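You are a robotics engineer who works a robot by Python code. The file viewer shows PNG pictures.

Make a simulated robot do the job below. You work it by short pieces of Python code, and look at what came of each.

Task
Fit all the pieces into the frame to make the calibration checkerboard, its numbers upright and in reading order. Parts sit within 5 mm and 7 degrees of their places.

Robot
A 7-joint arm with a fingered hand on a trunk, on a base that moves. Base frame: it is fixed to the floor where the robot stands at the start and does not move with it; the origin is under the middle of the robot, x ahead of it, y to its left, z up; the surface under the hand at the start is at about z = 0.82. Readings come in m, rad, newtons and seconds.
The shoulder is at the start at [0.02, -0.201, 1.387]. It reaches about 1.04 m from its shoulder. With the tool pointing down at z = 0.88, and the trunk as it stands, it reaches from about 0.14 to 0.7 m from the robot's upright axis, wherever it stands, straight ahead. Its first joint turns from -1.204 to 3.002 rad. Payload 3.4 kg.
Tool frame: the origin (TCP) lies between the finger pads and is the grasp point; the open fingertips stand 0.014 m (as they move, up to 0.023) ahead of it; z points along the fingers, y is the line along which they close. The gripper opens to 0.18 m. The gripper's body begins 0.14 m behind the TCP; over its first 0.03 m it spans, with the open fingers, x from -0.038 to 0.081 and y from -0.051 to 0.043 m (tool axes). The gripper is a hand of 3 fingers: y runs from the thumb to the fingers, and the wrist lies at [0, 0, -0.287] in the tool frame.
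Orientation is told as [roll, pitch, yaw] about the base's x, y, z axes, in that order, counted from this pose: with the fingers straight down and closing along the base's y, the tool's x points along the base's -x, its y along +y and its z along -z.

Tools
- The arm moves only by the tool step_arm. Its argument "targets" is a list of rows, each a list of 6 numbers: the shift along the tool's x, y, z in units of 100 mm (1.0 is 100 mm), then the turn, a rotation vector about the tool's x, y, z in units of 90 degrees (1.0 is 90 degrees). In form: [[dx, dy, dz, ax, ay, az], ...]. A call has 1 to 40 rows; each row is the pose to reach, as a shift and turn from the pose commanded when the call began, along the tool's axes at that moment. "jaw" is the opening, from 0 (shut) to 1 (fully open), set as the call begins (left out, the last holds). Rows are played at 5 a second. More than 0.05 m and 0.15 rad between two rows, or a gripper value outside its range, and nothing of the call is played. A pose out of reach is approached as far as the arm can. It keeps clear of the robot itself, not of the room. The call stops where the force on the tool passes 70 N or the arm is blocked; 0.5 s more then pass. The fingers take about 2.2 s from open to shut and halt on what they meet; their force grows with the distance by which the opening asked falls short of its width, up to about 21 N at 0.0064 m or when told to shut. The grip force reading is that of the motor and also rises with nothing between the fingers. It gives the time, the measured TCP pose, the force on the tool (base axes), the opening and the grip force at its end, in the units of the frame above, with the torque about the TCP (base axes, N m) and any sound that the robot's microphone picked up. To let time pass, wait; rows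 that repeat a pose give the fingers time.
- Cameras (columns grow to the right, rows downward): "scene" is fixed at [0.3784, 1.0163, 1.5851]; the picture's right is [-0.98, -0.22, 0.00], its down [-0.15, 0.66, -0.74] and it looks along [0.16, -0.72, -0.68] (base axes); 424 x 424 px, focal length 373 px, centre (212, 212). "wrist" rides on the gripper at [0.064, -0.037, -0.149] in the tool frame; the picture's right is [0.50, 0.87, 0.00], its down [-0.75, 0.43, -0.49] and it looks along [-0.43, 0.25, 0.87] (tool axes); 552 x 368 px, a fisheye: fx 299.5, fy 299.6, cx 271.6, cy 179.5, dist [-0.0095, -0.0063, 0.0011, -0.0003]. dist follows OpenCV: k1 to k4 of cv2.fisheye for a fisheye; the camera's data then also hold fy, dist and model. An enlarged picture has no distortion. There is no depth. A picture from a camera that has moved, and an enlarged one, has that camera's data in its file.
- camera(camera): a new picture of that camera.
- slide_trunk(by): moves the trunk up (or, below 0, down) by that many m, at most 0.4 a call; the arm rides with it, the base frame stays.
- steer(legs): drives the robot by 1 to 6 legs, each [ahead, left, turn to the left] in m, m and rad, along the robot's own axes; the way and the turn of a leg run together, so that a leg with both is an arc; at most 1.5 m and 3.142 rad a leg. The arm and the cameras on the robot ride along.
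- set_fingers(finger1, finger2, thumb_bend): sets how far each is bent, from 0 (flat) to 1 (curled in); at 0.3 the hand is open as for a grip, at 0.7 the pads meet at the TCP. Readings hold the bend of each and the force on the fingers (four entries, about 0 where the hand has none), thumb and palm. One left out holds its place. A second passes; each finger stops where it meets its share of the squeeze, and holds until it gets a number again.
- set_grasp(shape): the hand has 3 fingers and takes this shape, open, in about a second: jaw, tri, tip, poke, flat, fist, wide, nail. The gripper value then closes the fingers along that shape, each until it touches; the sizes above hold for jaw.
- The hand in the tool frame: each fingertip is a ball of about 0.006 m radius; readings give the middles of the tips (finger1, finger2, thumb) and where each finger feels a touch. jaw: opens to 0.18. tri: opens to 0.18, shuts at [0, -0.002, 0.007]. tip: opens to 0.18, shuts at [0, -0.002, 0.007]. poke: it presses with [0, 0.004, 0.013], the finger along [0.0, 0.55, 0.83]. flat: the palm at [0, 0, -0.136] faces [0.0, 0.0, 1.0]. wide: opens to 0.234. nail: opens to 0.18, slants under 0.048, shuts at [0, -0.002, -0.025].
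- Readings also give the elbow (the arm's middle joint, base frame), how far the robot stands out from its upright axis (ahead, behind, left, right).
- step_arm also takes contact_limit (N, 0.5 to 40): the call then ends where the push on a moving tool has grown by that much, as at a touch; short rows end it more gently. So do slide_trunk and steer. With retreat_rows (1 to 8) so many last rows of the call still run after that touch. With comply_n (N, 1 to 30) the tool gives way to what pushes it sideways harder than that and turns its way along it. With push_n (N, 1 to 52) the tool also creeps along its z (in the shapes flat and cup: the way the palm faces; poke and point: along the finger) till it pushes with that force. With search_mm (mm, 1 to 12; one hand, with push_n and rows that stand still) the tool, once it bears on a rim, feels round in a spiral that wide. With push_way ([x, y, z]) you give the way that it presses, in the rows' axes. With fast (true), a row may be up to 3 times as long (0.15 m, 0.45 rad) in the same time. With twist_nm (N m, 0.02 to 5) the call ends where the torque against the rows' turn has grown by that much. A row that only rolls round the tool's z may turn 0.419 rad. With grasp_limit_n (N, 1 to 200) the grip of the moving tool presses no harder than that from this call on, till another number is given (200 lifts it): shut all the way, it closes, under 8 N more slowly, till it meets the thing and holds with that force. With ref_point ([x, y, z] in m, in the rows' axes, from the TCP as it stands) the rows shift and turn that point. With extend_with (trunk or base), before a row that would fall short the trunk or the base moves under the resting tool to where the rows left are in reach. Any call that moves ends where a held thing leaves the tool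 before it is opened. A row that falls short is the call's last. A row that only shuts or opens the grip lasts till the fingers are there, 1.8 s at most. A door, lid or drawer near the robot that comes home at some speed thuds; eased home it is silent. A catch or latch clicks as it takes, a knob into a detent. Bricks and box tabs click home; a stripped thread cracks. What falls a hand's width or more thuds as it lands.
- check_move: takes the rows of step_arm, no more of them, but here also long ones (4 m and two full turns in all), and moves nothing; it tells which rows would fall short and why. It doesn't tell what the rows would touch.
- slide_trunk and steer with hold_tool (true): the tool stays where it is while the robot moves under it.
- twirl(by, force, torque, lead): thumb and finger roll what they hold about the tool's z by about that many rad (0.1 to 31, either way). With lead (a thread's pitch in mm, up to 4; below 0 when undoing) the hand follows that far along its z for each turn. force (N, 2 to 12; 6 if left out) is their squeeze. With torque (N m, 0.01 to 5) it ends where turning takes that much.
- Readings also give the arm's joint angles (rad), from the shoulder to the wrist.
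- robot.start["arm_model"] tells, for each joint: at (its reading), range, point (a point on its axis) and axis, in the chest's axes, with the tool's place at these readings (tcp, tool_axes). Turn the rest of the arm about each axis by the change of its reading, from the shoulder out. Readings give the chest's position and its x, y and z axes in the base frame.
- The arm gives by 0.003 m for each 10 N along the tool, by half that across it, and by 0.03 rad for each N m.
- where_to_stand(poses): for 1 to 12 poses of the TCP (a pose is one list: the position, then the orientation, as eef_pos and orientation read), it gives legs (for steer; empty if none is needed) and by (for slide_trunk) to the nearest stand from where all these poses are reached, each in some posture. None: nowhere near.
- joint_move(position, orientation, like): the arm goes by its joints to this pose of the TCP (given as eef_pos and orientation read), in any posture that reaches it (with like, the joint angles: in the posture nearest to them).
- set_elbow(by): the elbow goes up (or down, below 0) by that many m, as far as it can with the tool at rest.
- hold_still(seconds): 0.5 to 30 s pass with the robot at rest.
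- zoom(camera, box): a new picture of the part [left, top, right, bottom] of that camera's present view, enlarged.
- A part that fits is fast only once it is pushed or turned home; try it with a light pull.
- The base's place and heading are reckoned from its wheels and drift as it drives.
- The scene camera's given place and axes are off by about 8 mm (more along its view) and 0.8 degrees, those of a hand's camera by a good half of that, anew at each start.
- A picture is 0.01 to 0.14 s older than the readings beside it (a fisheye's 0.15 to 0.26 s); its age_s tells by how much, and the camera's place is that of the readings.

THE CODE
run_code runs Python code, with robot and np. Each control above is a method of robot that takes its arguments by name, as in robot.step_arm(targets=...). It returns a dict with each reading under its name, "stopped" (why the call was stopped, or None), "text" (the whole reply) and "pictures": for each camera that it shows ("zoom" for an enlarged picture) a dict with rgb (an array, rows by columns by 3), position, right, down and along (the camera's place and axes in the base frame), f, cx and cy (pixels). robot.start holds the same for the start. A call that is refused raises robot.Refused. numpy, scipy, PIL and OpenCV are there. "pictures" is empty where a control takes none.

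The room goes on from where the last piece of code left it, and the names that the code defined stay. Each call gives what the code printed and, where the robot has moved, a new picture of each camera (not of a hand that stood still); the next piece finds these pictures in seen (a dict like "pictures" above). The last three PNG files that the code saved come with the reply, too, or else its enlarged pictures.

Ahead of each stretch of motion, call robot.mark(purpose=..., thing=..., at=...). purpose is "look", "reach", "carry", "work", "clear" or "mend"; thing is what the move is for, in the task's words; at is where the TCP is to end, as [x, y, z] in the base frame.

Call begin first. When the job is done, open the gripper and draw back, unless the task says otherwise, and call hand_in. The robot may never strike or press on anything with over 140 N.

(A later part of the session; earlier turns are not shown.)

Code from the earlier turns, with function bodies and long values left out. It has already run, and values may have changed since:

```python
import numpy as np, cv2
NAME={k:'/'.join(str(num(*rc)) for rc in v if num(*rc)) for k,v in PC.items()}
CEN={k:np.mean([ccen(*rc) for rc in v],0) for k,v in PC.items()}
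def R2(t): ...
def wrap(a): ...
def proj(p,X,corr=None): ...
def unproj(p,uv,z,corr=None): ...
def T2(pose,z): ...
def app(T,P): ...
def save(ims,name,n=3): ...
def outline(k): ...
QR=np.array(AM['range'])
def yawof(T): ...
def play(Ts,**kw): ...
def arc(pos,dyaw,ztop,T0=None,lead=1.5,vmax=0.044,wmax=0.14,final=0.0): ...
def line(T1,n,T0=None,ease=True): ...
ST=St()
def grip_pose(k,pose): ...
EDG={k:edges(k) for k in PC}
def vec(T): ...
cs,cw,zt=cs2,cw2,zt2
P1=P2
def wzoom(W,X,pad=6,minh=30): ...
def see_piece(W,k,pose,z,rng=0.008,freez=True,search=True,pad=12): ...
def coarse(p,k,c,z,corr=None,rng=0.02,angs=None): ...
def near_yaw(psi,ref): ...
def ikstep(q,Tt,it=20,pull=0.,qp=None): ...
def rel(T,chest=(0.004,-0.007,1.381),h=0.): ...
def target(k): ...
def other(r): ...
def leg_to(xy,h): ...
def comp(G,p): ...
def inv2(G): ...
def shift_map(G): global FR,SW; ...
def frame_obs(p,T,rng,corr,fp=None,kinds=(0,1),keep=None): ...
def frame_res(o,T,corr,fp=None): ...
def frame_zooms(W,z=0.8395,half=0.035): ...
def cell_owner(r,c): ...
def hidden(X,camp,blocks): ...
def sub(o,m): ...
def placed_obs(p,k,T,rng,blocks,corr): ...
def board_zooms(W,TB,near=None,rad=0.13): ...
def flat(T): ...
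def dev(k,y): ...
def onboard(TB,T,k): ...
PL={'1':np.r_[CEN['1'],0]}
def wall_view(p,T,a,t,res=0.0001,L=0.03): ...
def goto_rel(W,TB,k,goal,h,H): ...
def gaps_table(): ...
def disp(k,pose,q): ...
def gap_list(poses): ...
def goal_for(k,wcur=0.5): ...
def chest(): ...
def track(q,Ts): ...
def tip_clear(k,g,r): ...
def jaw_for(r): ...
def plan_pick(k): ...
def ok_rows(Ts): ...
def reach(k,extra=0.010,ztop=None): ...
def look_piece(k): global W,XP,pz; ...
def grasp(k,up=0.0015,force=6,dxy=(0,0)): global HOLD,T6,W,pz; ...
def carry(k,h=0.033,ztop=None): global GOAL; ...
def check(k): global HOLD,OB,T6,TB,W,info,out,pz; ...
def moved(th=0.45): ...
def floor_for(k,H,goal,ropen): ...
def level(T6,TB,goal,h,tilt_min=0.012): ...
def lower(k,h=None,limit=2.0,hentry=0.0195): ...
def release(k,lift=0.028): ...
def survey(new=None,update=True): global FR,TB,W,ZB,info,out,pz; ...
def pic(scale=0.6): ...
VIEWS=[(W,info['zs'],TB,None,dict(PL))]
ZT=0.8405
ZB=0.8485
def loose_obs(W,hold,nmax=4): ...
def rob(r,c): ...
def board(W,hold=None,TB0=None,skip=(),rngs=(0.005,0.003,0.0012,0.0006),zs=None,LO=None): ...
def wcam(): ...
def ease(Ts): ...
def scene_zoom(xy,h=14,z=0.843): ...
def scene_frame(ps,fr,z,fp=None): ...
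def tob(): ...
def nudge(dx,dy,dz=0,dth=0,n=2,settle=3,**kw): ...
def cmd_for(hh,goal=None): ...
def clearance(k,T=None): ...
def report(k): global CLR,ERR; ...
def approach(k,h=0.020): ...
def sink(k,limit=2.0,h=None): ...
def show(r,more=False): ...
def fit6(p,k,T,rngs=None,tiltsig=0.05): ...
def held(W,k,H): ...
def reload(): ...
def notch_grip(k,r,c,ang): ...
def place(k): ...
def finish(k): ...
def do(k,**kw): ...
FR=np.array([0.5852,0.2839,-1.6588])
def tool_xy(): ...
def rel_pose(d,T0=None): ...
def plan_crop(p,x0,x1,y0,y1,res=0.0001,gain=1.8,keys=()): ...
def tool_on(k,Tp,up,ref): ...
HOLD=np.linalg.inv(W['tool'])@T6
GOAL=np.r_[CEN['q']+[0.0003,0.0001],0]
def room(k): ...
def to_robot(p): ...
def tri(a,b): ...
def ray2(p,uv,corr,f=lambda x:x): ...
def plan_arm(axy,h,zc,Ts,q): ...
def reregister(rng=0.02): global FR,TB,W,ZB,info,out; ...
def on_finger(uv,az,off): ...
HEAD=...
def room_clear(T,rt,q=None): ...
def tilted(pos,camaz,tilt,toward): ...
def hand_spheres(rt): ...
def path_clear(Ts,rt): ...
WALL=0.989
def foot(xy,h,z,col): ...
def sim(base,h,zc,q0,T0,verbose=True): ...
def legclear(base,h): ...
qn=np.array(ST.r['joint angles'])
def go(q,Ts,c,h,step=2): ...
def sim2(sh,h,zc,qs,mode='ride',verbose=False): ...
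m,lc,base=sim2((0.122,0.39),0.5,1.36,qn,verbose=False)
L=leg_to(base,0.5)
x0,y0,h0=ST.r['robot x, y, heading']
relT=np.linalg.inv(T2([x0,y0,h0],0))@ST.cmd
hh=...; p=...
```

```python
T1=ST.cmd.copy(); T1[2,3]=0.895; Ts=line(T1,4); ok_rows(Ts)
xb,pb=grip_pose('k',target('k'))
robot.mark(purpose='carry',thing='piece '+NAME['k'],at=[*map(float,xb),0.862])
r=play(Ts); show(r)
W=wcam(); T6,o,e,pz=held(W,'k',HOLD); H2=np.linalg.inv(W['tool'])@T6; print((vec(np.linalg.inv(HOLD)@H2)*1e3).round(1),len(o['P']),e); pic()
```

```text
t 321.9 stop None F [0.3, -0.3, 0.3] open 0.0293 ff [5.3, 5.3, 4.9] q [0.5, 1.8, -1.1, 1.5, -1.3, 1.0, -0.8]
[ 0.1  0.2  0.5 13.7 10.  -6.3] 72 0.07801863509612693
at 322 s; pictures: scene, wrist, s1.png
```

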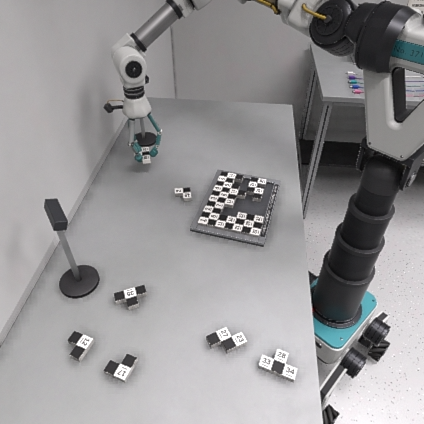

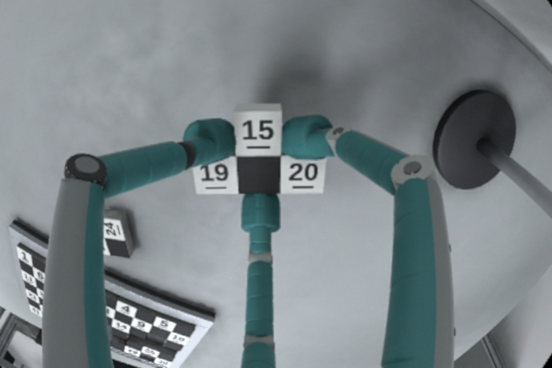

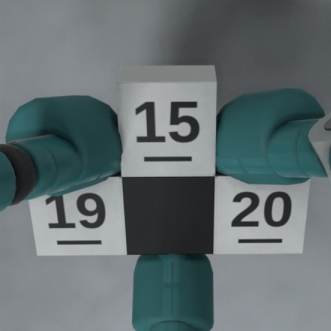

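```python
HOLD=H2
base=np.array([0.118,0.385])-R2(0.45)@[0.02,-0.201]; L=leg_to(base,0.45); print(base,L,legclear(base,0.45))
r=other(robot.steer(legs=[[float(v) for v in L]])); show(r); print(r['robot x, y, heading'],r['eef_pos'],r['orientation'])
ST.cmd=ST.meas.copy()
print(r['text'][:300])
```

```text
[0.01256299 0.55729056] [0.18026220270599783, 0.362108931770437, -0.508] 0.05558020240775543
t 324.9 stop None F [0.3, 0.3, 0.0] open 0.0294 ff [5.5, 5.5, 4.7] q [0.5, 1.8, -1.1, 1.5, -1.3, 1.0, -0.8]
[0.0195, 0.5559, 0.455] [0.5827, 0.0999, 0.8935] [0.003, -0.001, 2.495]
time_s: 324.9
eef_pos: [0.5827, 0.0999, 0.8935]
orientation: [0.003, -0.001, 2.495]
ft_force: [0.3, 0.3, 0.0]
moment: [0.0, 0.01, 0.02]
opening: 0.0294
grip_force: 5.5
shape: jaw
bend: [0.65, 0.62, 0.63]
finger forces: [5.5, 5.5, 0.0, 0.0, 4.7, 0.1]
fingertips: [[0.0158, 0.0089, 0.0063], [-0.02, 0.0
at 325 s; pictures: scene, wrist
```

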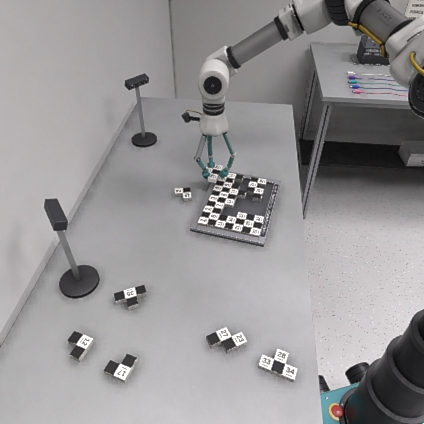

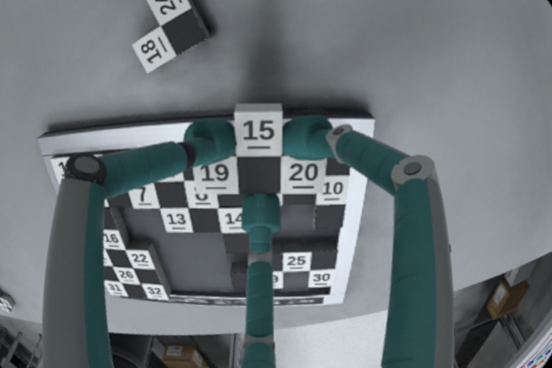

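```python
W=wcam(); T6,o,e,pz=held(W,'k',HOLD); HOLD=np.linalg.inv(W['tool'])@T6; print(len(o['P']),e)
L_=[]
for a in ('q','h','m','n','r','o'):
    y=comp(FR,PL[a]); p=wzoom(W,app(T2(y,ZB),outline(a)),pad=25); ps,mx=coarse(p,a,y,ZB,cw,rng=0.02,angs=np.degrees(y[2])+np.arange(-4.5,5,1.5)); print(a,((ps[:2]-y[:2])*1e3).round(1),np.degrees(wrap(ps[2]-y[2])).round(1),round(mx,2))
x,o,e,p=see_piece(W,'i',P1['i'],ZT,rng=0.02); print('i',((x[:2]-P1['i'][:2])*1e3).round(1),np.degrees(x[2]-P1['i'][2]).round(2),x[3],len(o['P']),e)
im=cv2.resize(W['rgb'],None,fx=2,fy=2,interpolation=cv2.INTER_CUBIC)
for a in PL:
    for A,B,n,kind in EDG[a]:
        if kind: 
            uv=(proj(W,app(T2(comp(FR,PL[a]),ZB),np.array([A,B])),cw)+0.5)*2; cv2.line(im,tuple(np.round(uv[0]).astype(int).tolist()),tuple(np.round(uv[1]).astype(int).tolist()),(255,0,0),1,cv2.LINE_AA)
save([im],'s1.png')
```

```text
65 0.12130067037766865
q [8.5 8.5] 1.5 0.57
h [7.  8.5] 0.0 0.63
m [7. 8.] 1.5 0.63
n [7.  7.5] 0.0 0.63
r [-20. -14.] 1.5 0.61
o [9. 9.] 0.0 0.32
i [ 6.5 12.1] 0.46 0.8402585057641067 60 0.3829257870987335
at 325 s; pictures: s1.png
```

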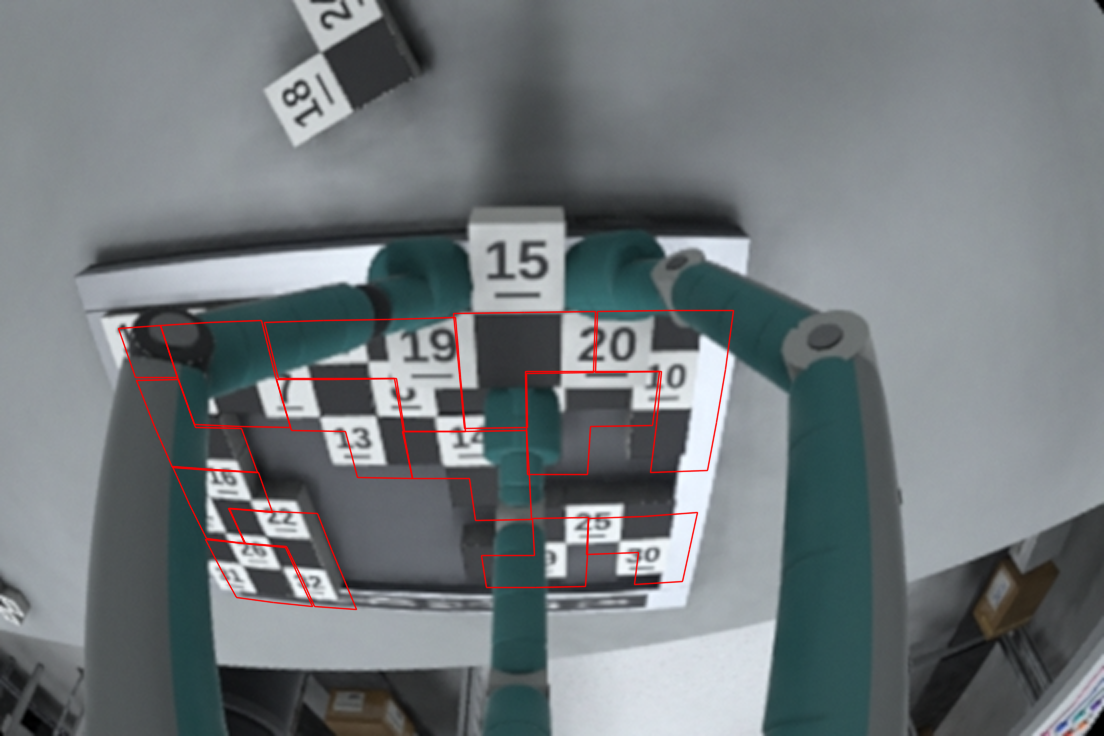

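```python
FR_old=FR.copy()
shift_map(np.array([0.0075,0.0085,0.]))
TB,out,info=board(W,('k',T6)); print(flat(TB).round(4),FR.round(4),TB[2,3],info['n'],info['e'],moved())
G=comp(flat(TB),inv2(FR)); shift_map(G); print(G, comp(FR,inv2(FR_old)))
Gt=comp(FR,inv2(FR_old)); HEAD=[np.r_[comp(Gt,np.r_[h_[:2],0])[:2],h_[2]] for h_ in HEAD]; WALL+=0.008
if info['e']<0.9 and info['n']>60:
    ST.turn=0.3; ST.k='k'
    ok=carry('k',ztop=0.8945); print(ok); report('k'); pic()
```

```text
[ 0.5911  0.2859 -1.6622] [ 0.5928  0.2842 -1.6713] 0.8491398453108542 495 0.36243721822948055 {}
[ 0.00093122 -0.00371923  0.00914701] [0.00835315 0.00484901 0.00914701]
goal [ 0.01  0.6  -0.35] least gap -0.12
t 327.0 stop None F [-0.6, 0.1, -0.5] open 0.0294 ff [5.6, 5.4, 4.8] q [0.5, 2.0, -1.3, 1.7, -1.2, 0.7, -0.9]
slip [0.0, 0.1, 0.1, -0.9, 0.3, 0.6] held 64 0.08 board [ 0.5928  0.2851 -1.6615] 0.8479 611 0.43 ON BOARD [-0.51, -1.15, 35.24, 0.82, 1.18, -0.51] moved {}
True
   ERR [-0.52, -1.75, -0.16] h 35.24 gaps {'U': (2.65, 's'), 'L': (0.05, 'p'), 'R': (1.76, 'rim'), 'D': (-0.71, 'q')} pri [0.5, -0.7, 0.1] []
at 327 s; pictures: scene, wrist, s1.png
```

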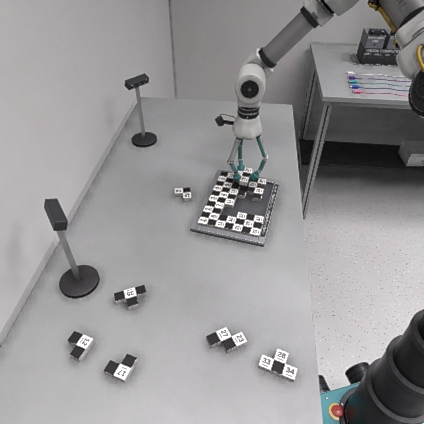

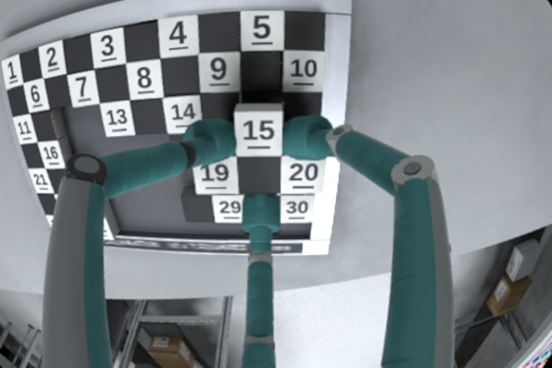

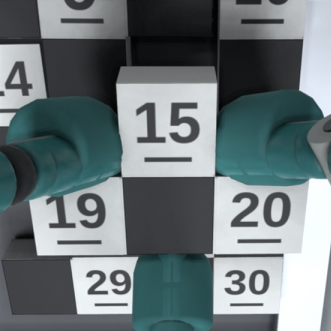

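```python
print(approach('k')); print(align('k')); pic()
```

```text
t 328.7 stop None F [0.7, 0.4, 0.1] open 0.0297 ff [6.0, 5.7, 4.5] q [0.4, 1.9, -1.3, 1.7, -1.2, 0.7, -0.8]
slip [0.0, 0.0, 0.0, -0.2, -0.2, 0.0] held 64 0.08 board [ 0.5912  0.286  -1.6598] 0.8495 571 0.38 ON BOARD [0.53, 1.91, 18.54, 0.34, -0.33, -0.1] moved {}
   ERR [0.52, 1.31, 0.25] h 18.54 gaps {'U': (-0.4, 's'), 'L': (1.54, 'p'), 'R': (0.44, 'rim'), 'D': (2.37, 'o')} pri [0.1, -0.3, -0.9] []
False
t 329.6 stop None F [0.1, 0.4, -0.5] open 0.029 ff [6.5, 5.8, 4.9] q [0.4, 1.9, -1.3, 1.7, -1.2, 0.7, -0.8]
slip [-0.3, 0.1, 0.1, -15.9, -22.4, -1.6] held 65 0.08 board [ 0.5918  0.286  -1.6613] 0.849 617 0.4 ON BOARD [-0.03, 0.36, 19.9, -0.6, -1.6, -0.7] moved {}
   ERR [-0.04, -0.24, -0.35] h 19.9 gaps {'U': (1.48, 's'), 'L': (1.06, 'p'), 'R': (0.67, 'rim'), 'D': (0.38, 'q')} pri [0.1, -0.1, -1.5] []
True
at 330 s; pictures: scene, wrist, s1.png
```

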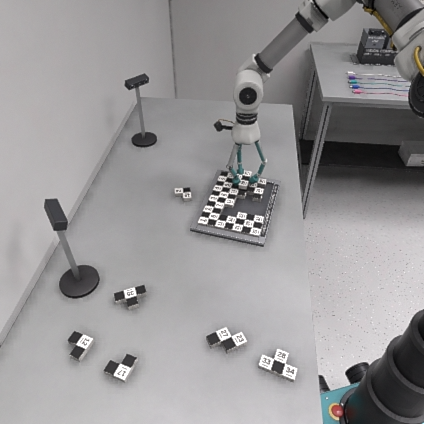

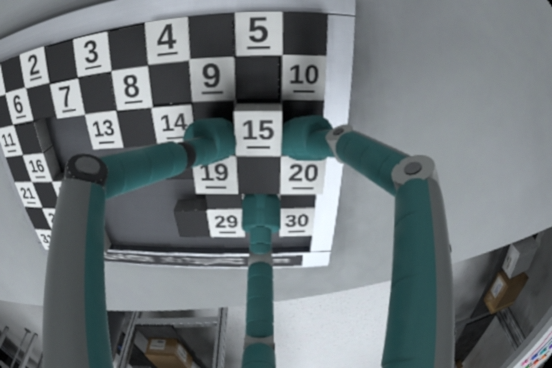

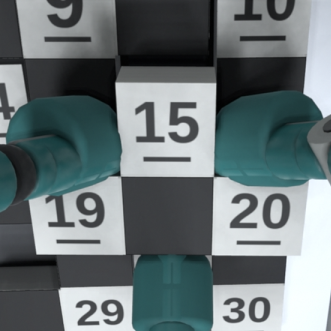

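```python
print(finish('k')); pic()
```

```text
sink to 15.2 t 330.7 stop None F [0.2, -0.6, -1.2] open 0.0295 ff [6.8, 6.4, 5.4] q [0.3, 2.0, -1.2, 1.7, -1.1, 0.7, -0.9]
slip [0.3, -0.1, 0.1, -0.6, 8.4, -0.7] held 64 0.07 board [ 0.5921  0.286  -1.661 ] 0.8488 590 0.42 ON BOARD [0.29, -0.14, 15.63, -0.69, -1.12, -0.73] moved {}
   ERR [0.28, -0.74, -0.38] h 15.63 gaps {'U': (2.01, 's'), 'L': (1.26, 'p'), 'R': (0.46, 'rim'), 'D': (-0.16, 'q')} pri [1.0, -0.1, -1.4] []
t 333.3 stop None F [0.0, -0.6, 0.5] open 0.0467 ff [0.0, 0.1, 0.0] q [0.3, 2.0, -1.2, 1.7, -1.1, 0.7, -0.9]
board [ 0.5915  0.2853 -1.6611] 0.8495 629 0.35 moved {}
RESTS k [0.11, 1.01, -2.04] 31 0.12 6D [0.12, 0.9, -0.3, 0.17, 0.5, -2.03] 0.08 match 0.41
done
at 333 s; pictures: scene, wrist, s1.png
```

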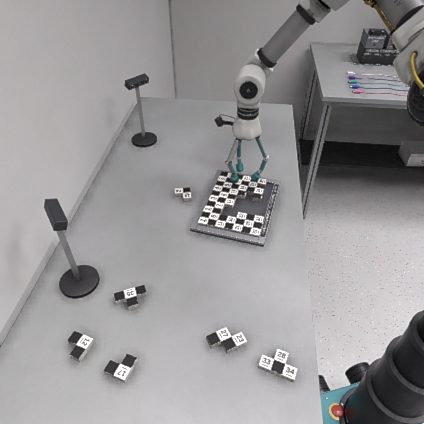

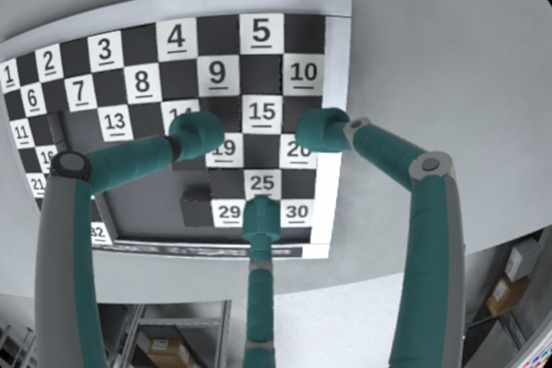

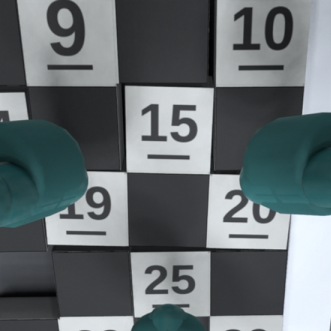

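```python
print({a:dev(a,PL[a]).tolist() for a in PL}, np.degrees(thumb_dir()))
r=dip((0.124,-0.097),turn_for(-90),'pieces '+NAME['h']+' and '+NAME['p'])
if not r['stopped'] and abs(r['ft_force'][2])<2:
    shove((0,12),'pieces '+NAME['h']+' and '+NAME['p'],limit=2.5)
    peek(['h','p','j'])
    save([plan_view()],'s1.png')
```

```text
{'1': [-0.3, 0.9, 0.17], 'p': [-0.52, -0.42, 0.53], 'n': [-0.66, -0.39, -0.02], 'r': [0.36, 0.17, -0.39], 'm': [0.36, 0.73, 1.22], 't': [0.16, -0.2, 0.47], 'f': [-0.36, 1.06, -0.11], 'h': [-0.34, -0.51, 0.13], 'l': [0.89, 0.88, -0.02], 'g': [0.06, 0.91, -0.2], 's': [-0.5, 1.28, -0.84], 'q': [0.14, 0.04, 0.32], 'o': [0.4, 0.26, 0.39], 'j': [0.44, -0.3, -0.54], 'k': [0.11, 1.01, -2.04]} 149.3268832577255
t 335.6 stop None F [-0.4, 0.2, 0.1] open 0.0033 ff [0.0, 0.0, 0.1] q [0.1, 1.9, -1.0, 1.9, -1.4, 0.6, -0.5]
t 336.6 stop None F [-1.4, -0.8, 1.3] open 0.0033 ff [0.6, 0.0, 0.1] q [0.1, 1.9, -1.0, 1.8, -1.4, 0.7, -0.5]
went [-1.4 12.1  0.4] F board [ 0.9 -1.3  1.3]
tool [124.3 -87.9   4.6] board [ 0.5946  0.2852 -1.6628] 0.37
   h [-0.4, -0.61, 0.12] 15 18 0.1
   p [-0.7, 0.25, -0.35] 6 7 0.05
   j [0.39, -0.1, -0.28] 18 24 0.22
   others {}
at 337 s; pictures: scene, wrist, s1.png
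```

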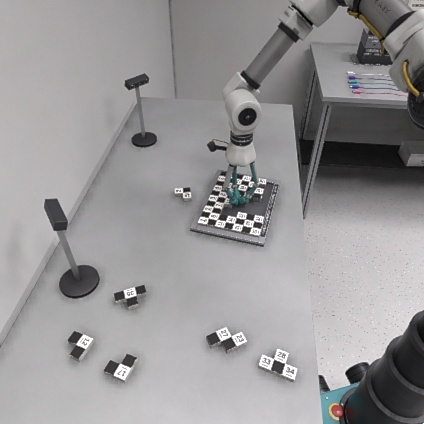

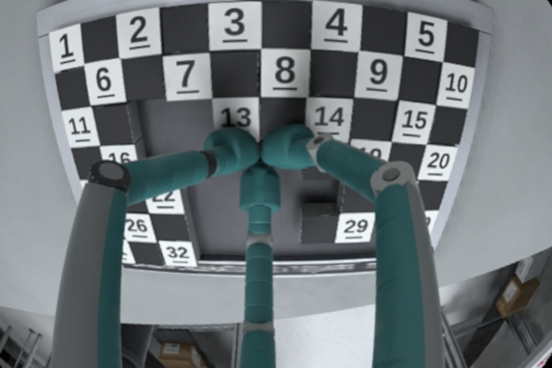

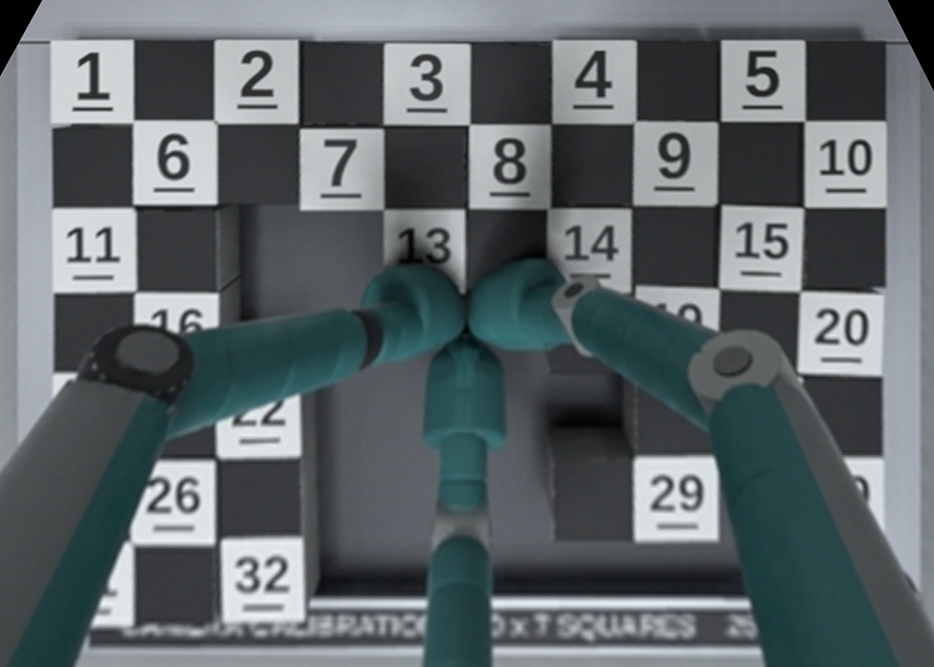

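```python
shove((0,5),'pieces '+NAME['h']+' and '+NAME['p'],limit=3.0)
peek(['h','p','j'])
for a in 'iadec': print(a,room(a))
```

```text
t 337.7 stop stopped in row 3: the force on the tool changed by as much as was asked; the commanded pose now lies on the row's line, as far along as the tool got F [-3.0, 0.2, 1.2] open 0.004 ff [1.5, 0.0, 1.0] q [0.1, 1.9, -1.0, 1.8, -1.4, 0.7, -0.5]
went [ 1.  -0.1 -0.7] F board [ 0.1 -3.   1.2]
tool [124.  -84.6   4.8] board [ 0.5909  0.2843 -1.6611] 0.38
   h [-0.46, 1.5, 0.75] 15 18 0.07
   p [-0.75, 1.64, -0.18] 5 8 0.03
   j [0.4, 1.03, -0.08] 18 32 0.23
   others {}
i ('x -9.00..-0.09 y -0.52..2.32', {'U': 'p', 'R': 'p', 'D': 'o'})
a ('x -0.25..0.35 y 0.36..1.76', {'U': 'f', 'L': 'r', 'R': 'h', 'D': 'm'})
d ('x 0.53..9.00 y -1.05..9.00', {'L': 'm', 'D': None})
e ('x -9.00..1.13 y -1.05..0.82', {'R': 'o', 'U': 'o', 'D': None})
c ('x -0.21..0.91 y -1.05..0.63', {'U': 'q', 'L': 'o', 'R': 'q', 'D': None})
at 338 s; pictures: scene, wrist, 2269_zoom.png, 2270_zoom.png, 2271_zoom.png
```

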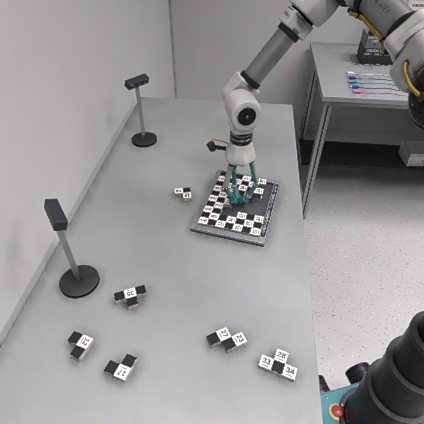

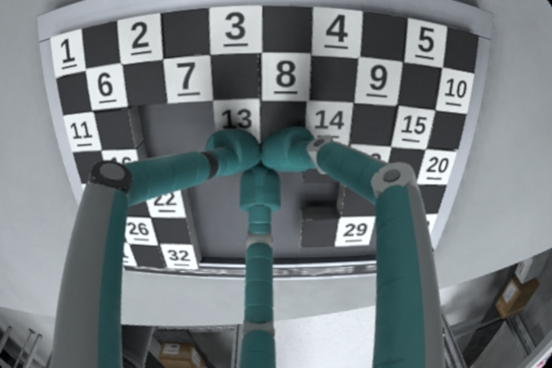

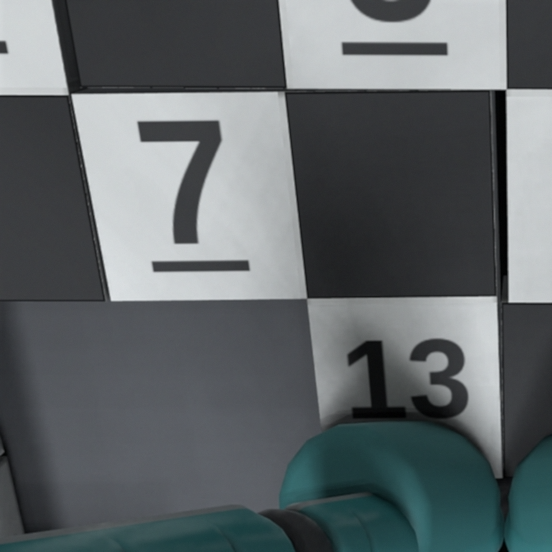

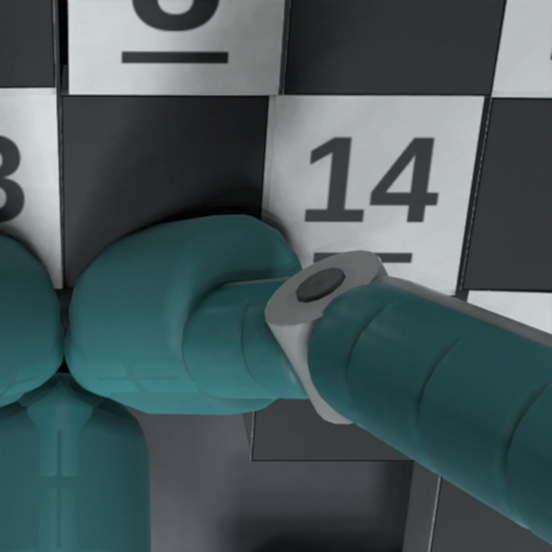

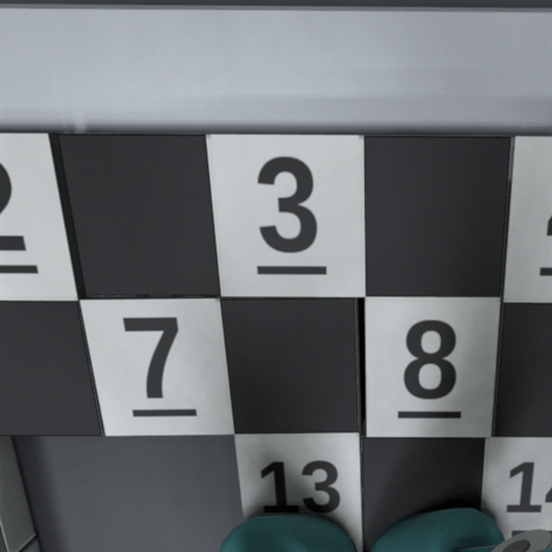

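```python
t=tool_xy(); print(t)
t=(np.linalg.inv(TB)@ST.cmd)[:3,3]*1e3; print(t)
shove((-14,0),'piece '+NAME['m'],limit=3.0,pre=[(102-t[0],-138-t[1])])
peek(['m','n','r'])
for a in 'ad': print(a,room(a))
save([plan_view()],'s1.png')
```

```text
[124.00743072 -84.63338371   4.80821598]
[124.00743072 -84.63338371   4.80821598]
t 342.0 stop None F [-0.5, -1.3, 0.3] open 0.0015 ff [0.1, 0.0, 1.4] q [0.1, 2.0, -0.9, 2.0, -1.5, 0.6, -0.3]
went [-37.2 -52.2   0.6] F board [ 1.3 -0.4  0.3]
tool [  87.9 -138.2    3.9] board [ 0.5912  0.2843 -1.661 ] 0.23
   m [-1.26, 0.41, -0.08] 24 26 0.19
   n [-0.49, -0.32, -0.05] 13 16 0.2
   r [-0.42, 0.07, -0.12] 36 9 0.13
   others {}
a ('x -0.43..0.35 y -0.34..1.76', {'U': 'f', 'L': 't', 'R': 'h', 'D': 'm'})
d ('x -2.00..9.00 y -1.05..9.00', {'L': 'm', 'D': None})
at 342 s; pictures: scene, wrist, s1.png
```

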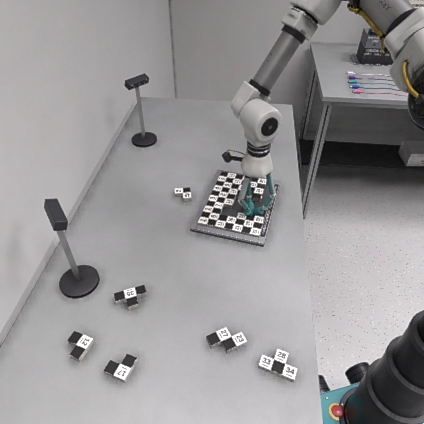

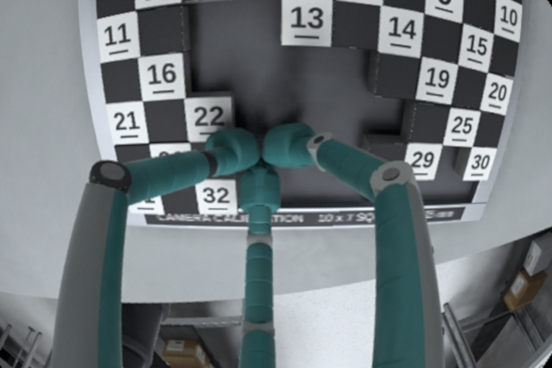

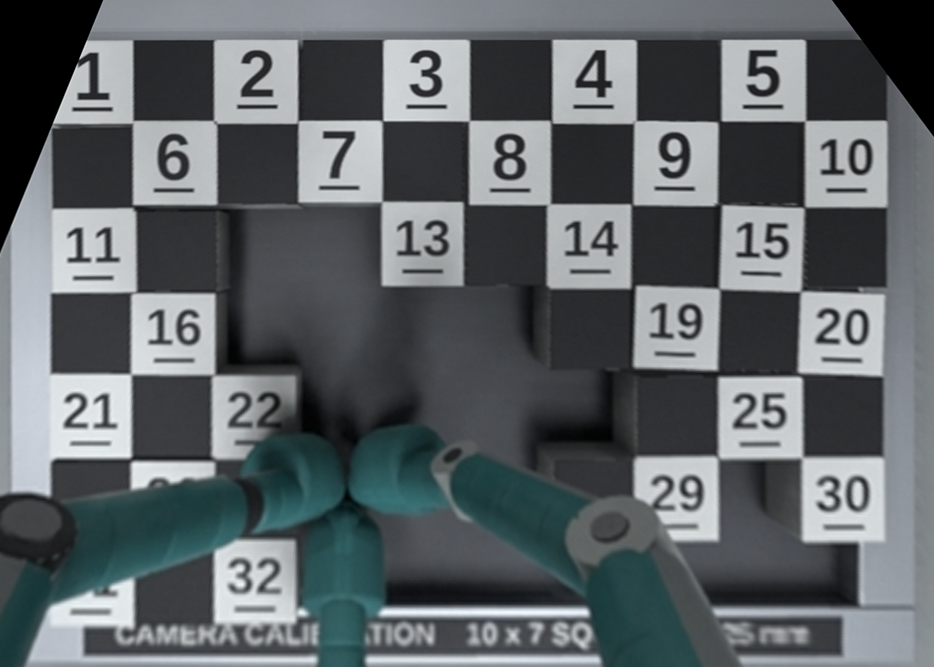

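```python
r=dip((0.075,-0.071),0.,'piece '+NAME['t'])
if not r['stopped'] and abs(r['ft_force'][2])<2:
    shove((-13.5,0),'piece '+NAME['t'],limit=3.0)
    peek(['t','r','f'])
    print(room('a'))
    save([plan_view()],'s1.png')
```

```text
t 344.0 stop None F [-0.2, 0.9, -0.1] open 0.0027 ff [0.1, 0.0, 0.1] q [0.0, 1.8, -0.8, 1.8, -1.5, 0.8, -0.4]
t 346.1 stop stopped in row 5: the force on the tool changed by as much as was asked; the commanded pose now lies on the row's line, as far along as the tool got F [-0.9, -3.6, 2.7] open 0.0032 ff [0.0, 0.1, 3.9] q [0.0, 1.8, -0.7, 1.9, -1.5, 0.9, -0.3]
went [-12.1   0.2   0.6] F board [ 3.7 -0.6  2.7]
tool [ 63.  -71.4   3.1] board [ 0.5918  0.2842 -1.662 ] 0.28
   t [-0.53, -0.22, 0.07] 14 9 0.07
   r [-0.51, 0.09, 0.11] 21 9 0.08
   f [-0.39, 0.97, 0.0] 18 36 0.17
   others {}
('x -1.25..0.35 y -0.34..1.72', {'U': 'f', 'L': 'r', 'R': 'h', 'D': 'm'})
at 346 s; pictures: scene, wrist, s1.png
```

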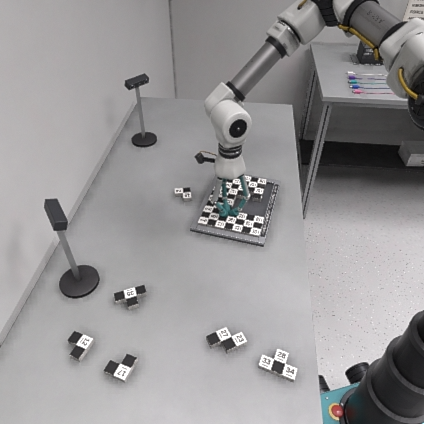

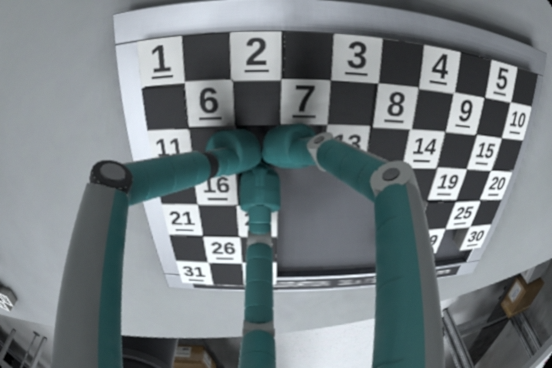

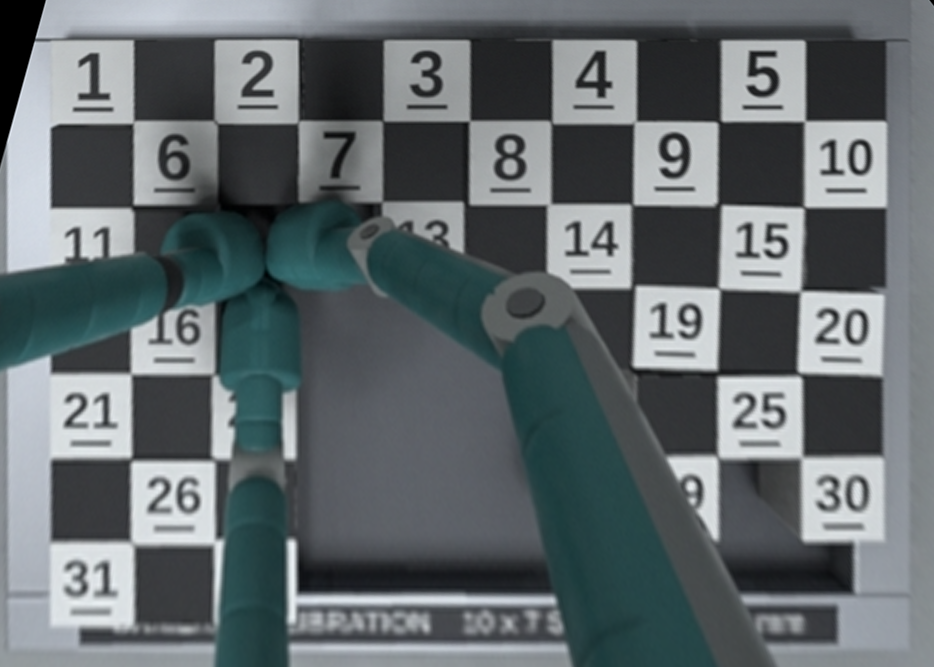

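```python
shove((7,0),'piece '+NAME['h'],limit=5.0,pre=[(17,1)])
peek(['h','p','j'])
for a in 'ai': print(a,room(a))
```

```text
t 348.8 stop None F [0.6, 2.6, 0.1] open 0.0032 ff [2.1, 0.0, 0.0] q [0.1, 1.8, -0.8, 1.8, -1.5, 0.8, -0.4]
went [22.9  1.6 -0.2] F board [-2.6  0.4  0.1]
tool [ 86.1 -70.1   3.3] board [ 0.5915  0.2833 -1.6622] 0.19
   h [2.81, 0.83, -0.43] 9 13 0.09
   p [1.88, 0.37, -1.68] 6 3 9.0
   j [2.18, 0.66, 0.42] 18 20 0.08
   others {'g': [1.55, 0.59, 0.38], 's': [1.25, 1.23, 0.74], 'k': [1.02, 0.48, -0.06]}
a ('x -1.25..3.35 y -0.34..1.62', {'U': 'h', 'L': 'r', 'R': 'h', 'D': 'm'})
i ('x -9.00..-0.09 y -0.52..2.32', {'U': 'p', 'R': 'p', 'D': 'o'})
at 349 s; pictures: scene, wrist, 2357_zoom.png, 2358_zoom.png, 2359_zoom.png
```

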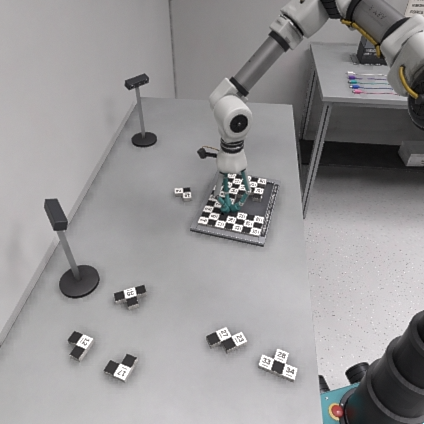

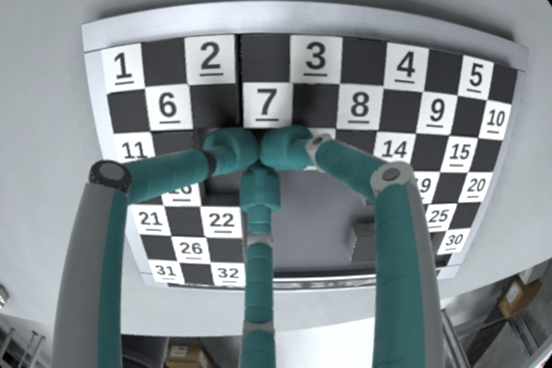

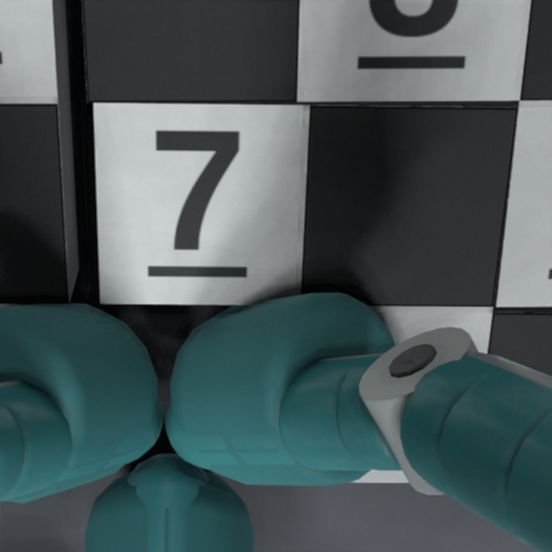

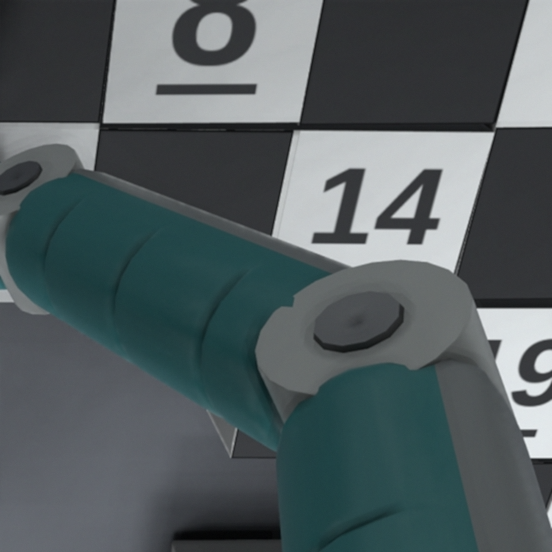

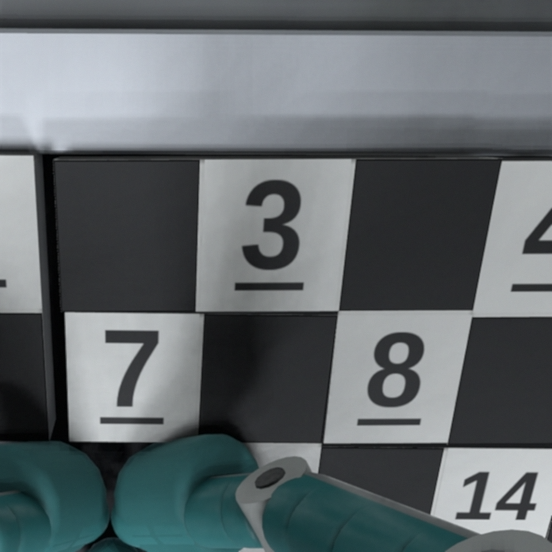

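```python
T1=ST.cmd.copy(); T1[:3,3]+=TB[:3,:3]@np.array([-0.003,0,0.006]); T2_=ST.cmd.copy(); T2_[:3,3]+=TB[:3,:3]@np.array([0.004,0.004,0.022]); T3=ST.cmd.copy(); T3[:3,3]+=TB[:3,:3]@np.array([0.025,0.03,0.034])
Ts=ease([T1,T2_,T3]); ok_rows(Ts)
robot.mark(purpose='clear',thing='piece '+NAME['h'],at=[*map(float,T3[:3,3])])
r=play(Ts); show(r)
peek(['h','p','j','g','s','k','o'])
for a in 'aic': print(a,room(a))
save([plan_view()],'s1.png')
```

```text
t 350.1 stop None F [-0.6, 0.9, 0.4] open 0.0028 ff [0.0, 0.0, 0.0] q [0.1, 1.9, -0.8, 1.8, -1.3, 0.8, -0.6]
tool [111.5 -41.2  35.6] board [ 0.5927  0.2834 -1.6632] 0.32
   h [2.81, 0.83, -0.43] 2 1 9.0
   p [1.69, 0.37, -0.42] 14 21 0.33
   j [2.2, 0.61, 0.38] 18 35 0.11
   g [1.53, 0.55, 0.43] 9 27 0.13
   s [1.14, 1.26, 0.64] 9 6 0.02
   k [1.7, 0.15, -0.54] 9 0 9.0
   o [0.25, 0.49, 0.27] 36 36 0.6
   others {}
a ('x -1.25..3.35 y -0.34..1.62', {'U': 'h', 'L': 'r', 'R': 'h', 'D': 'm'})
i ('x -9.00..0.87 y -0.28..0.97', {'U': 'p', 'R': 'o', 'D': 'o'})
c ('x -0.40..0.91 y -1.05..0.63', {'U': 'q', 'L': 'o', 'R': 'q', 'D': None})
at 350 s; pictures: scene, wrist, s1.png
```

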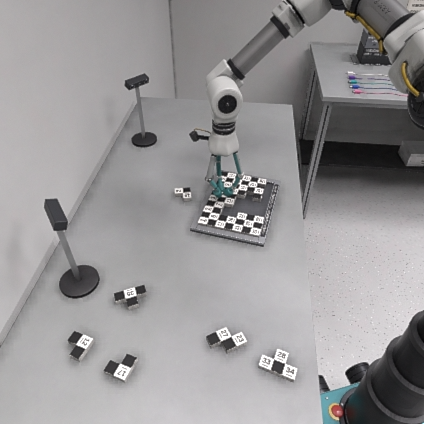

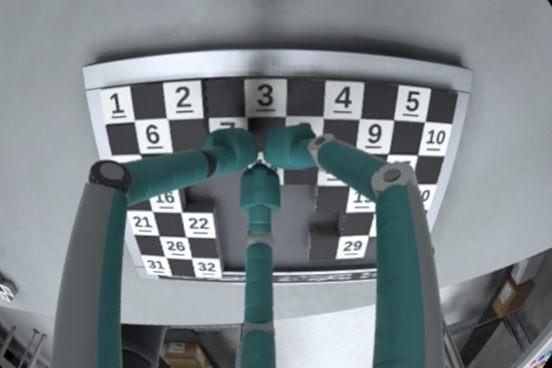

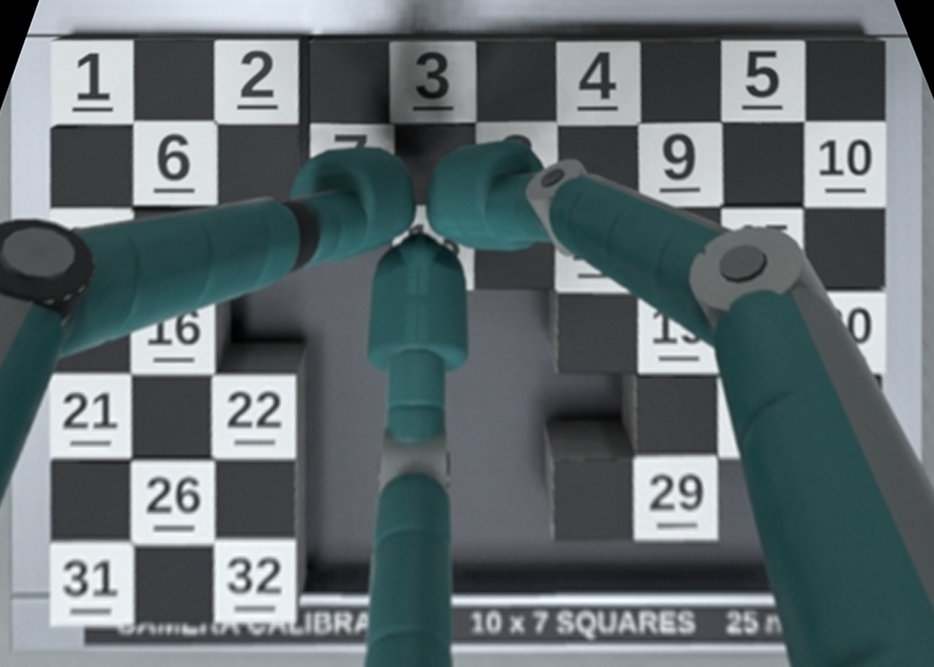

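```python
PL['k']=np.r_[CEN['k']+np.array([1.02,0.48])*1e-3,np.radians(-0.06)]; PL['o']=np.r_[CEN['o']+np.array([0.35,0.33])*1e-3,np.radians(0.35)]
remap()
if reach('i'): print(grasp('i',up=0.0008))
pic()
```

```text
reach 18/24 turn 8 then -113 margins [1.04, 0.42, 1.55, 0.58, 1.23, 0.67, 1.97] tip clear 0.3254
t 352.6 stop None F [0.1, 0.5, -0.2] open 0.0491 ff [0.0, 0.1, 0.1] q [0.2, 1.4, -0.4, 1.3, -1.6, 1.3, -0.9]
seen [-0.5 -0.8] 0.08 z 0.8393 67 0.08
t 355.3 stop None F [0.3, -0.5, -0.4] open 0.0284 ff [5.9, 5.8, 6.3] q [0.2, 1.4, -0.4, 1.2, -1.7, 1.3, -0.9]
grip off [-0.6  1.3] top below TCP -0.3 tilt 0.7 61 0.09
True
at 355 s; pictures: scene, wrist, s1.png
```

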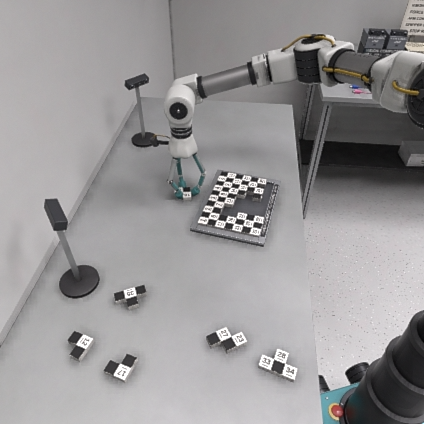

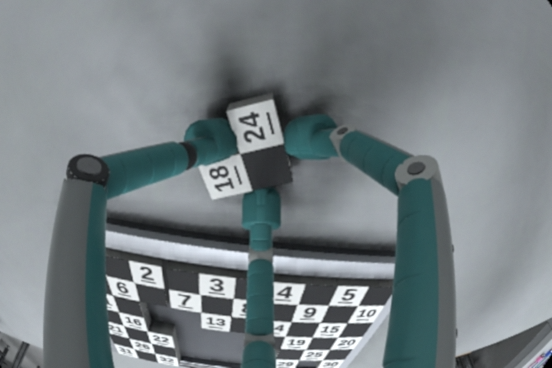

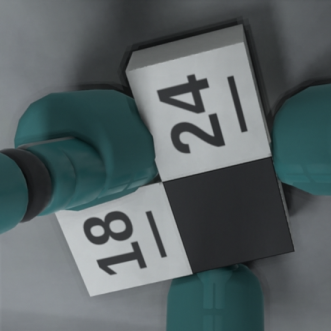

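```python
if carry('i'):
    report('i'); print(approach('i'))
pic()
```

```text
goal [ 0.06  0.37 -0.13] least gap 0.51
t 360.0 stop None F [-0.5, -0.8, -1.1] open 0.0279 ff [6.6, 6.1, 8.2] q [-0.1, 2.1, -1.0, 1.9, -1.1, 0.5, 1.1]
slip [0.7, 0.4, 1.0, -4.1, 2.1, -1.4] held 56 0.3 board [ 0.5884  0.2828 -1.661 ] 0.8477 622 0.24 ON BOARD [-1.14, 4.18, 36.26, 0.31, -0.84, -0.4] moved {}
   ERR [-1.2, 3.81, -0.27] h 36.26 gaps {'U': (-3.07, 'p'), 'R': (1.86, 'o'), 'D': (4.49, 'o')} pri [0.4, -1.0, -0.9] []
t 361.5 stop None F [0.0, 0.2, 0.2] open 0.0282 ff [5.8, 6.2, 8.3] q [-0.1, 2.1, -1.0, 1.9, -1.1, 0.5, 1.1]
slip [0.7, 0.7, -0.4, -24.0, 30.7, 9.9] held 62 0.14 board [ 0.5889  0.2838 -1.6625] 0.8484 597 0.22 ON BOARD [1.87, 0.71, 19.32, -1.26, 1.47, 0.23] moved {}
   ERR [1.81, 0.34, 0.36] h 19.32 gaps {'U': (0.41, 'p'), 'R': (-0.62, 'o'), 'D': (1.01, 'o')} pri [-0.1, 0.5, -1.1] []
False
at 362 s; pictures: scene, wrist, s1.png
```

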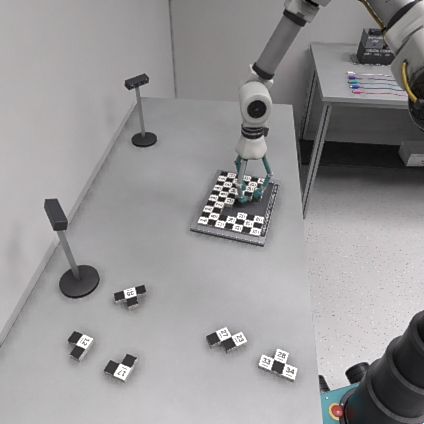

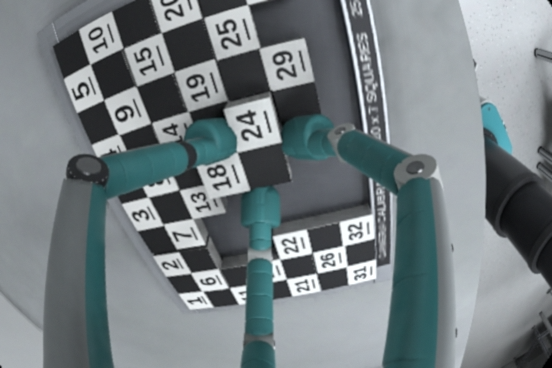

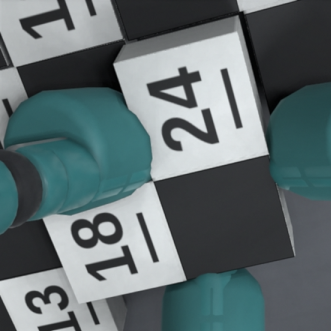

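```python
GOAL[0]-=0.0003; report('i')
print(align('i')); pic()
```

```text
ERR [2.11, 0.34, 0.36] h 19.32 gaps {'U': (0.41, 'p'), 'R': (-0.62, 'o'), 'D': (1.01, 'o')} pri [-0.1, 0.5, -1.1] []
t 362.4 stop None F [0.3, -0.1, 0.0] open 0.0282 ff [5.7, 6.2, 8.3] q [-0.1, 2.1, -1.0, 1.9, -1.2, 0.4, 1.2]
slip [0.1, 0.1, 0.1, -2.2, 1.8, -9.0] held 62 0.19 board [ 0.5885  0.2836 -1.6612] 0.8483 583 0.23 ON BOARD [-0.39, 0.64, 19.18, -0.11, 0.47, -0.81] moved {}
   ERR [-0.15, 0.27, -0.68] h 19.18 gaps {'U': (0.43, 'p'), 'R': (1.37, 'o'), 'D': (0.67, 'o')} pri [0.1, -0.7, -0.7] []
True
at 362 s; pictures: scene, wrist, s1.png
```

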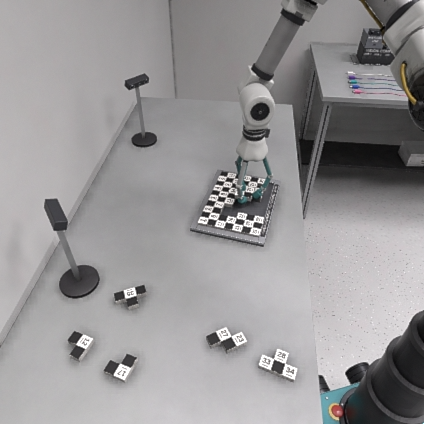

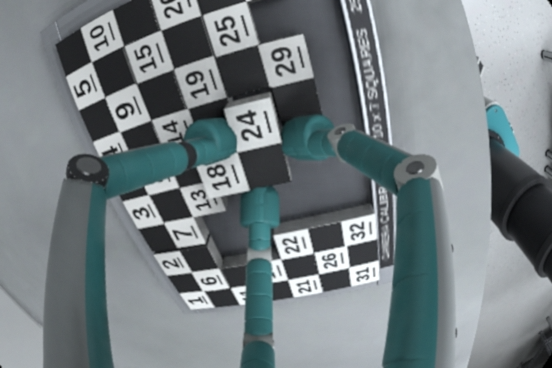

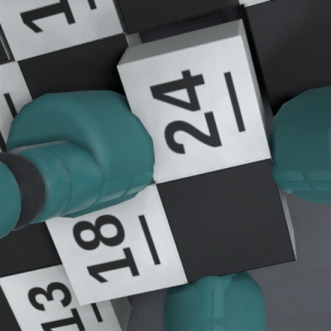

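```python
print(finish('i')); pic()
for a in 'abdec': print(a,room(a))
```

```text
sink to 14.0 t 363.6 stop None F [0.5, 0.7, 0.0] open 0.0276 ff [5.9, 5.8, 8.6] q [-0.2, 2.2, -0.9, 2.0, -1.0, 0.3, 1.1]
slip [0.0, 0.1, 0.0, -6.0, -13.3, 1.1] held 62 0.19 board [ 0.5888  0.2831 -1.6624] 0.8485 584 0.22 ON BOARD [-0.83, 0.6, 14.07, -0.5, -0.37, -0.72] moved {}
   ERR [-0.59, 0.23, -0.59] h 14.07 gaps {'U': (0.58, 'p'), 'R': (1.63, 'o'), 'D': (0.58, 'o')} pri [0.2, -0.1, -1.3] []
t 366.0 stop None F [0.2, 0.2, -0.9] open 0.0403 ff [0.1, 0.0, 0.0] q [-0.4, 2.2, -0.9, 2.0, -0.8, 0.2, 0.9]
board [ 0.5886  0.2828 -1.6623] 0.8491 603 0.22 moved {}
RESTS i [0.03, 0.14, -1.33] 45 0.29 6D [-0.05, 0.19, -0.34, -0.54, 0.63, -1.19] 0.09 match 0.61
done
a ('x -1.25..2.98 y -0.34..1.46', {'U': 'h', 'L': 'r', 'R': 'h', 'D': 'm'})
b ('x -1.96..0.90 y -9.00..1.24', {'U': 'h', 'R': 'i', 'L': 'm'})
d ('x -2.00..0.31 y -1.05..9.00', {'R': 'i', 'L': 'm', 'D': None})
e ('x -9.00..1.07 y -1.05..0.81', {'U': 'i', 'R': 'o', 'D': None})
c ('x -0.27..0.91 y -1.05..0.63', {'U': 'q', 'L': 'o', 'R': 'q', 'D': None})
at 366 s; pictures: scene, wrist, s1.png
```

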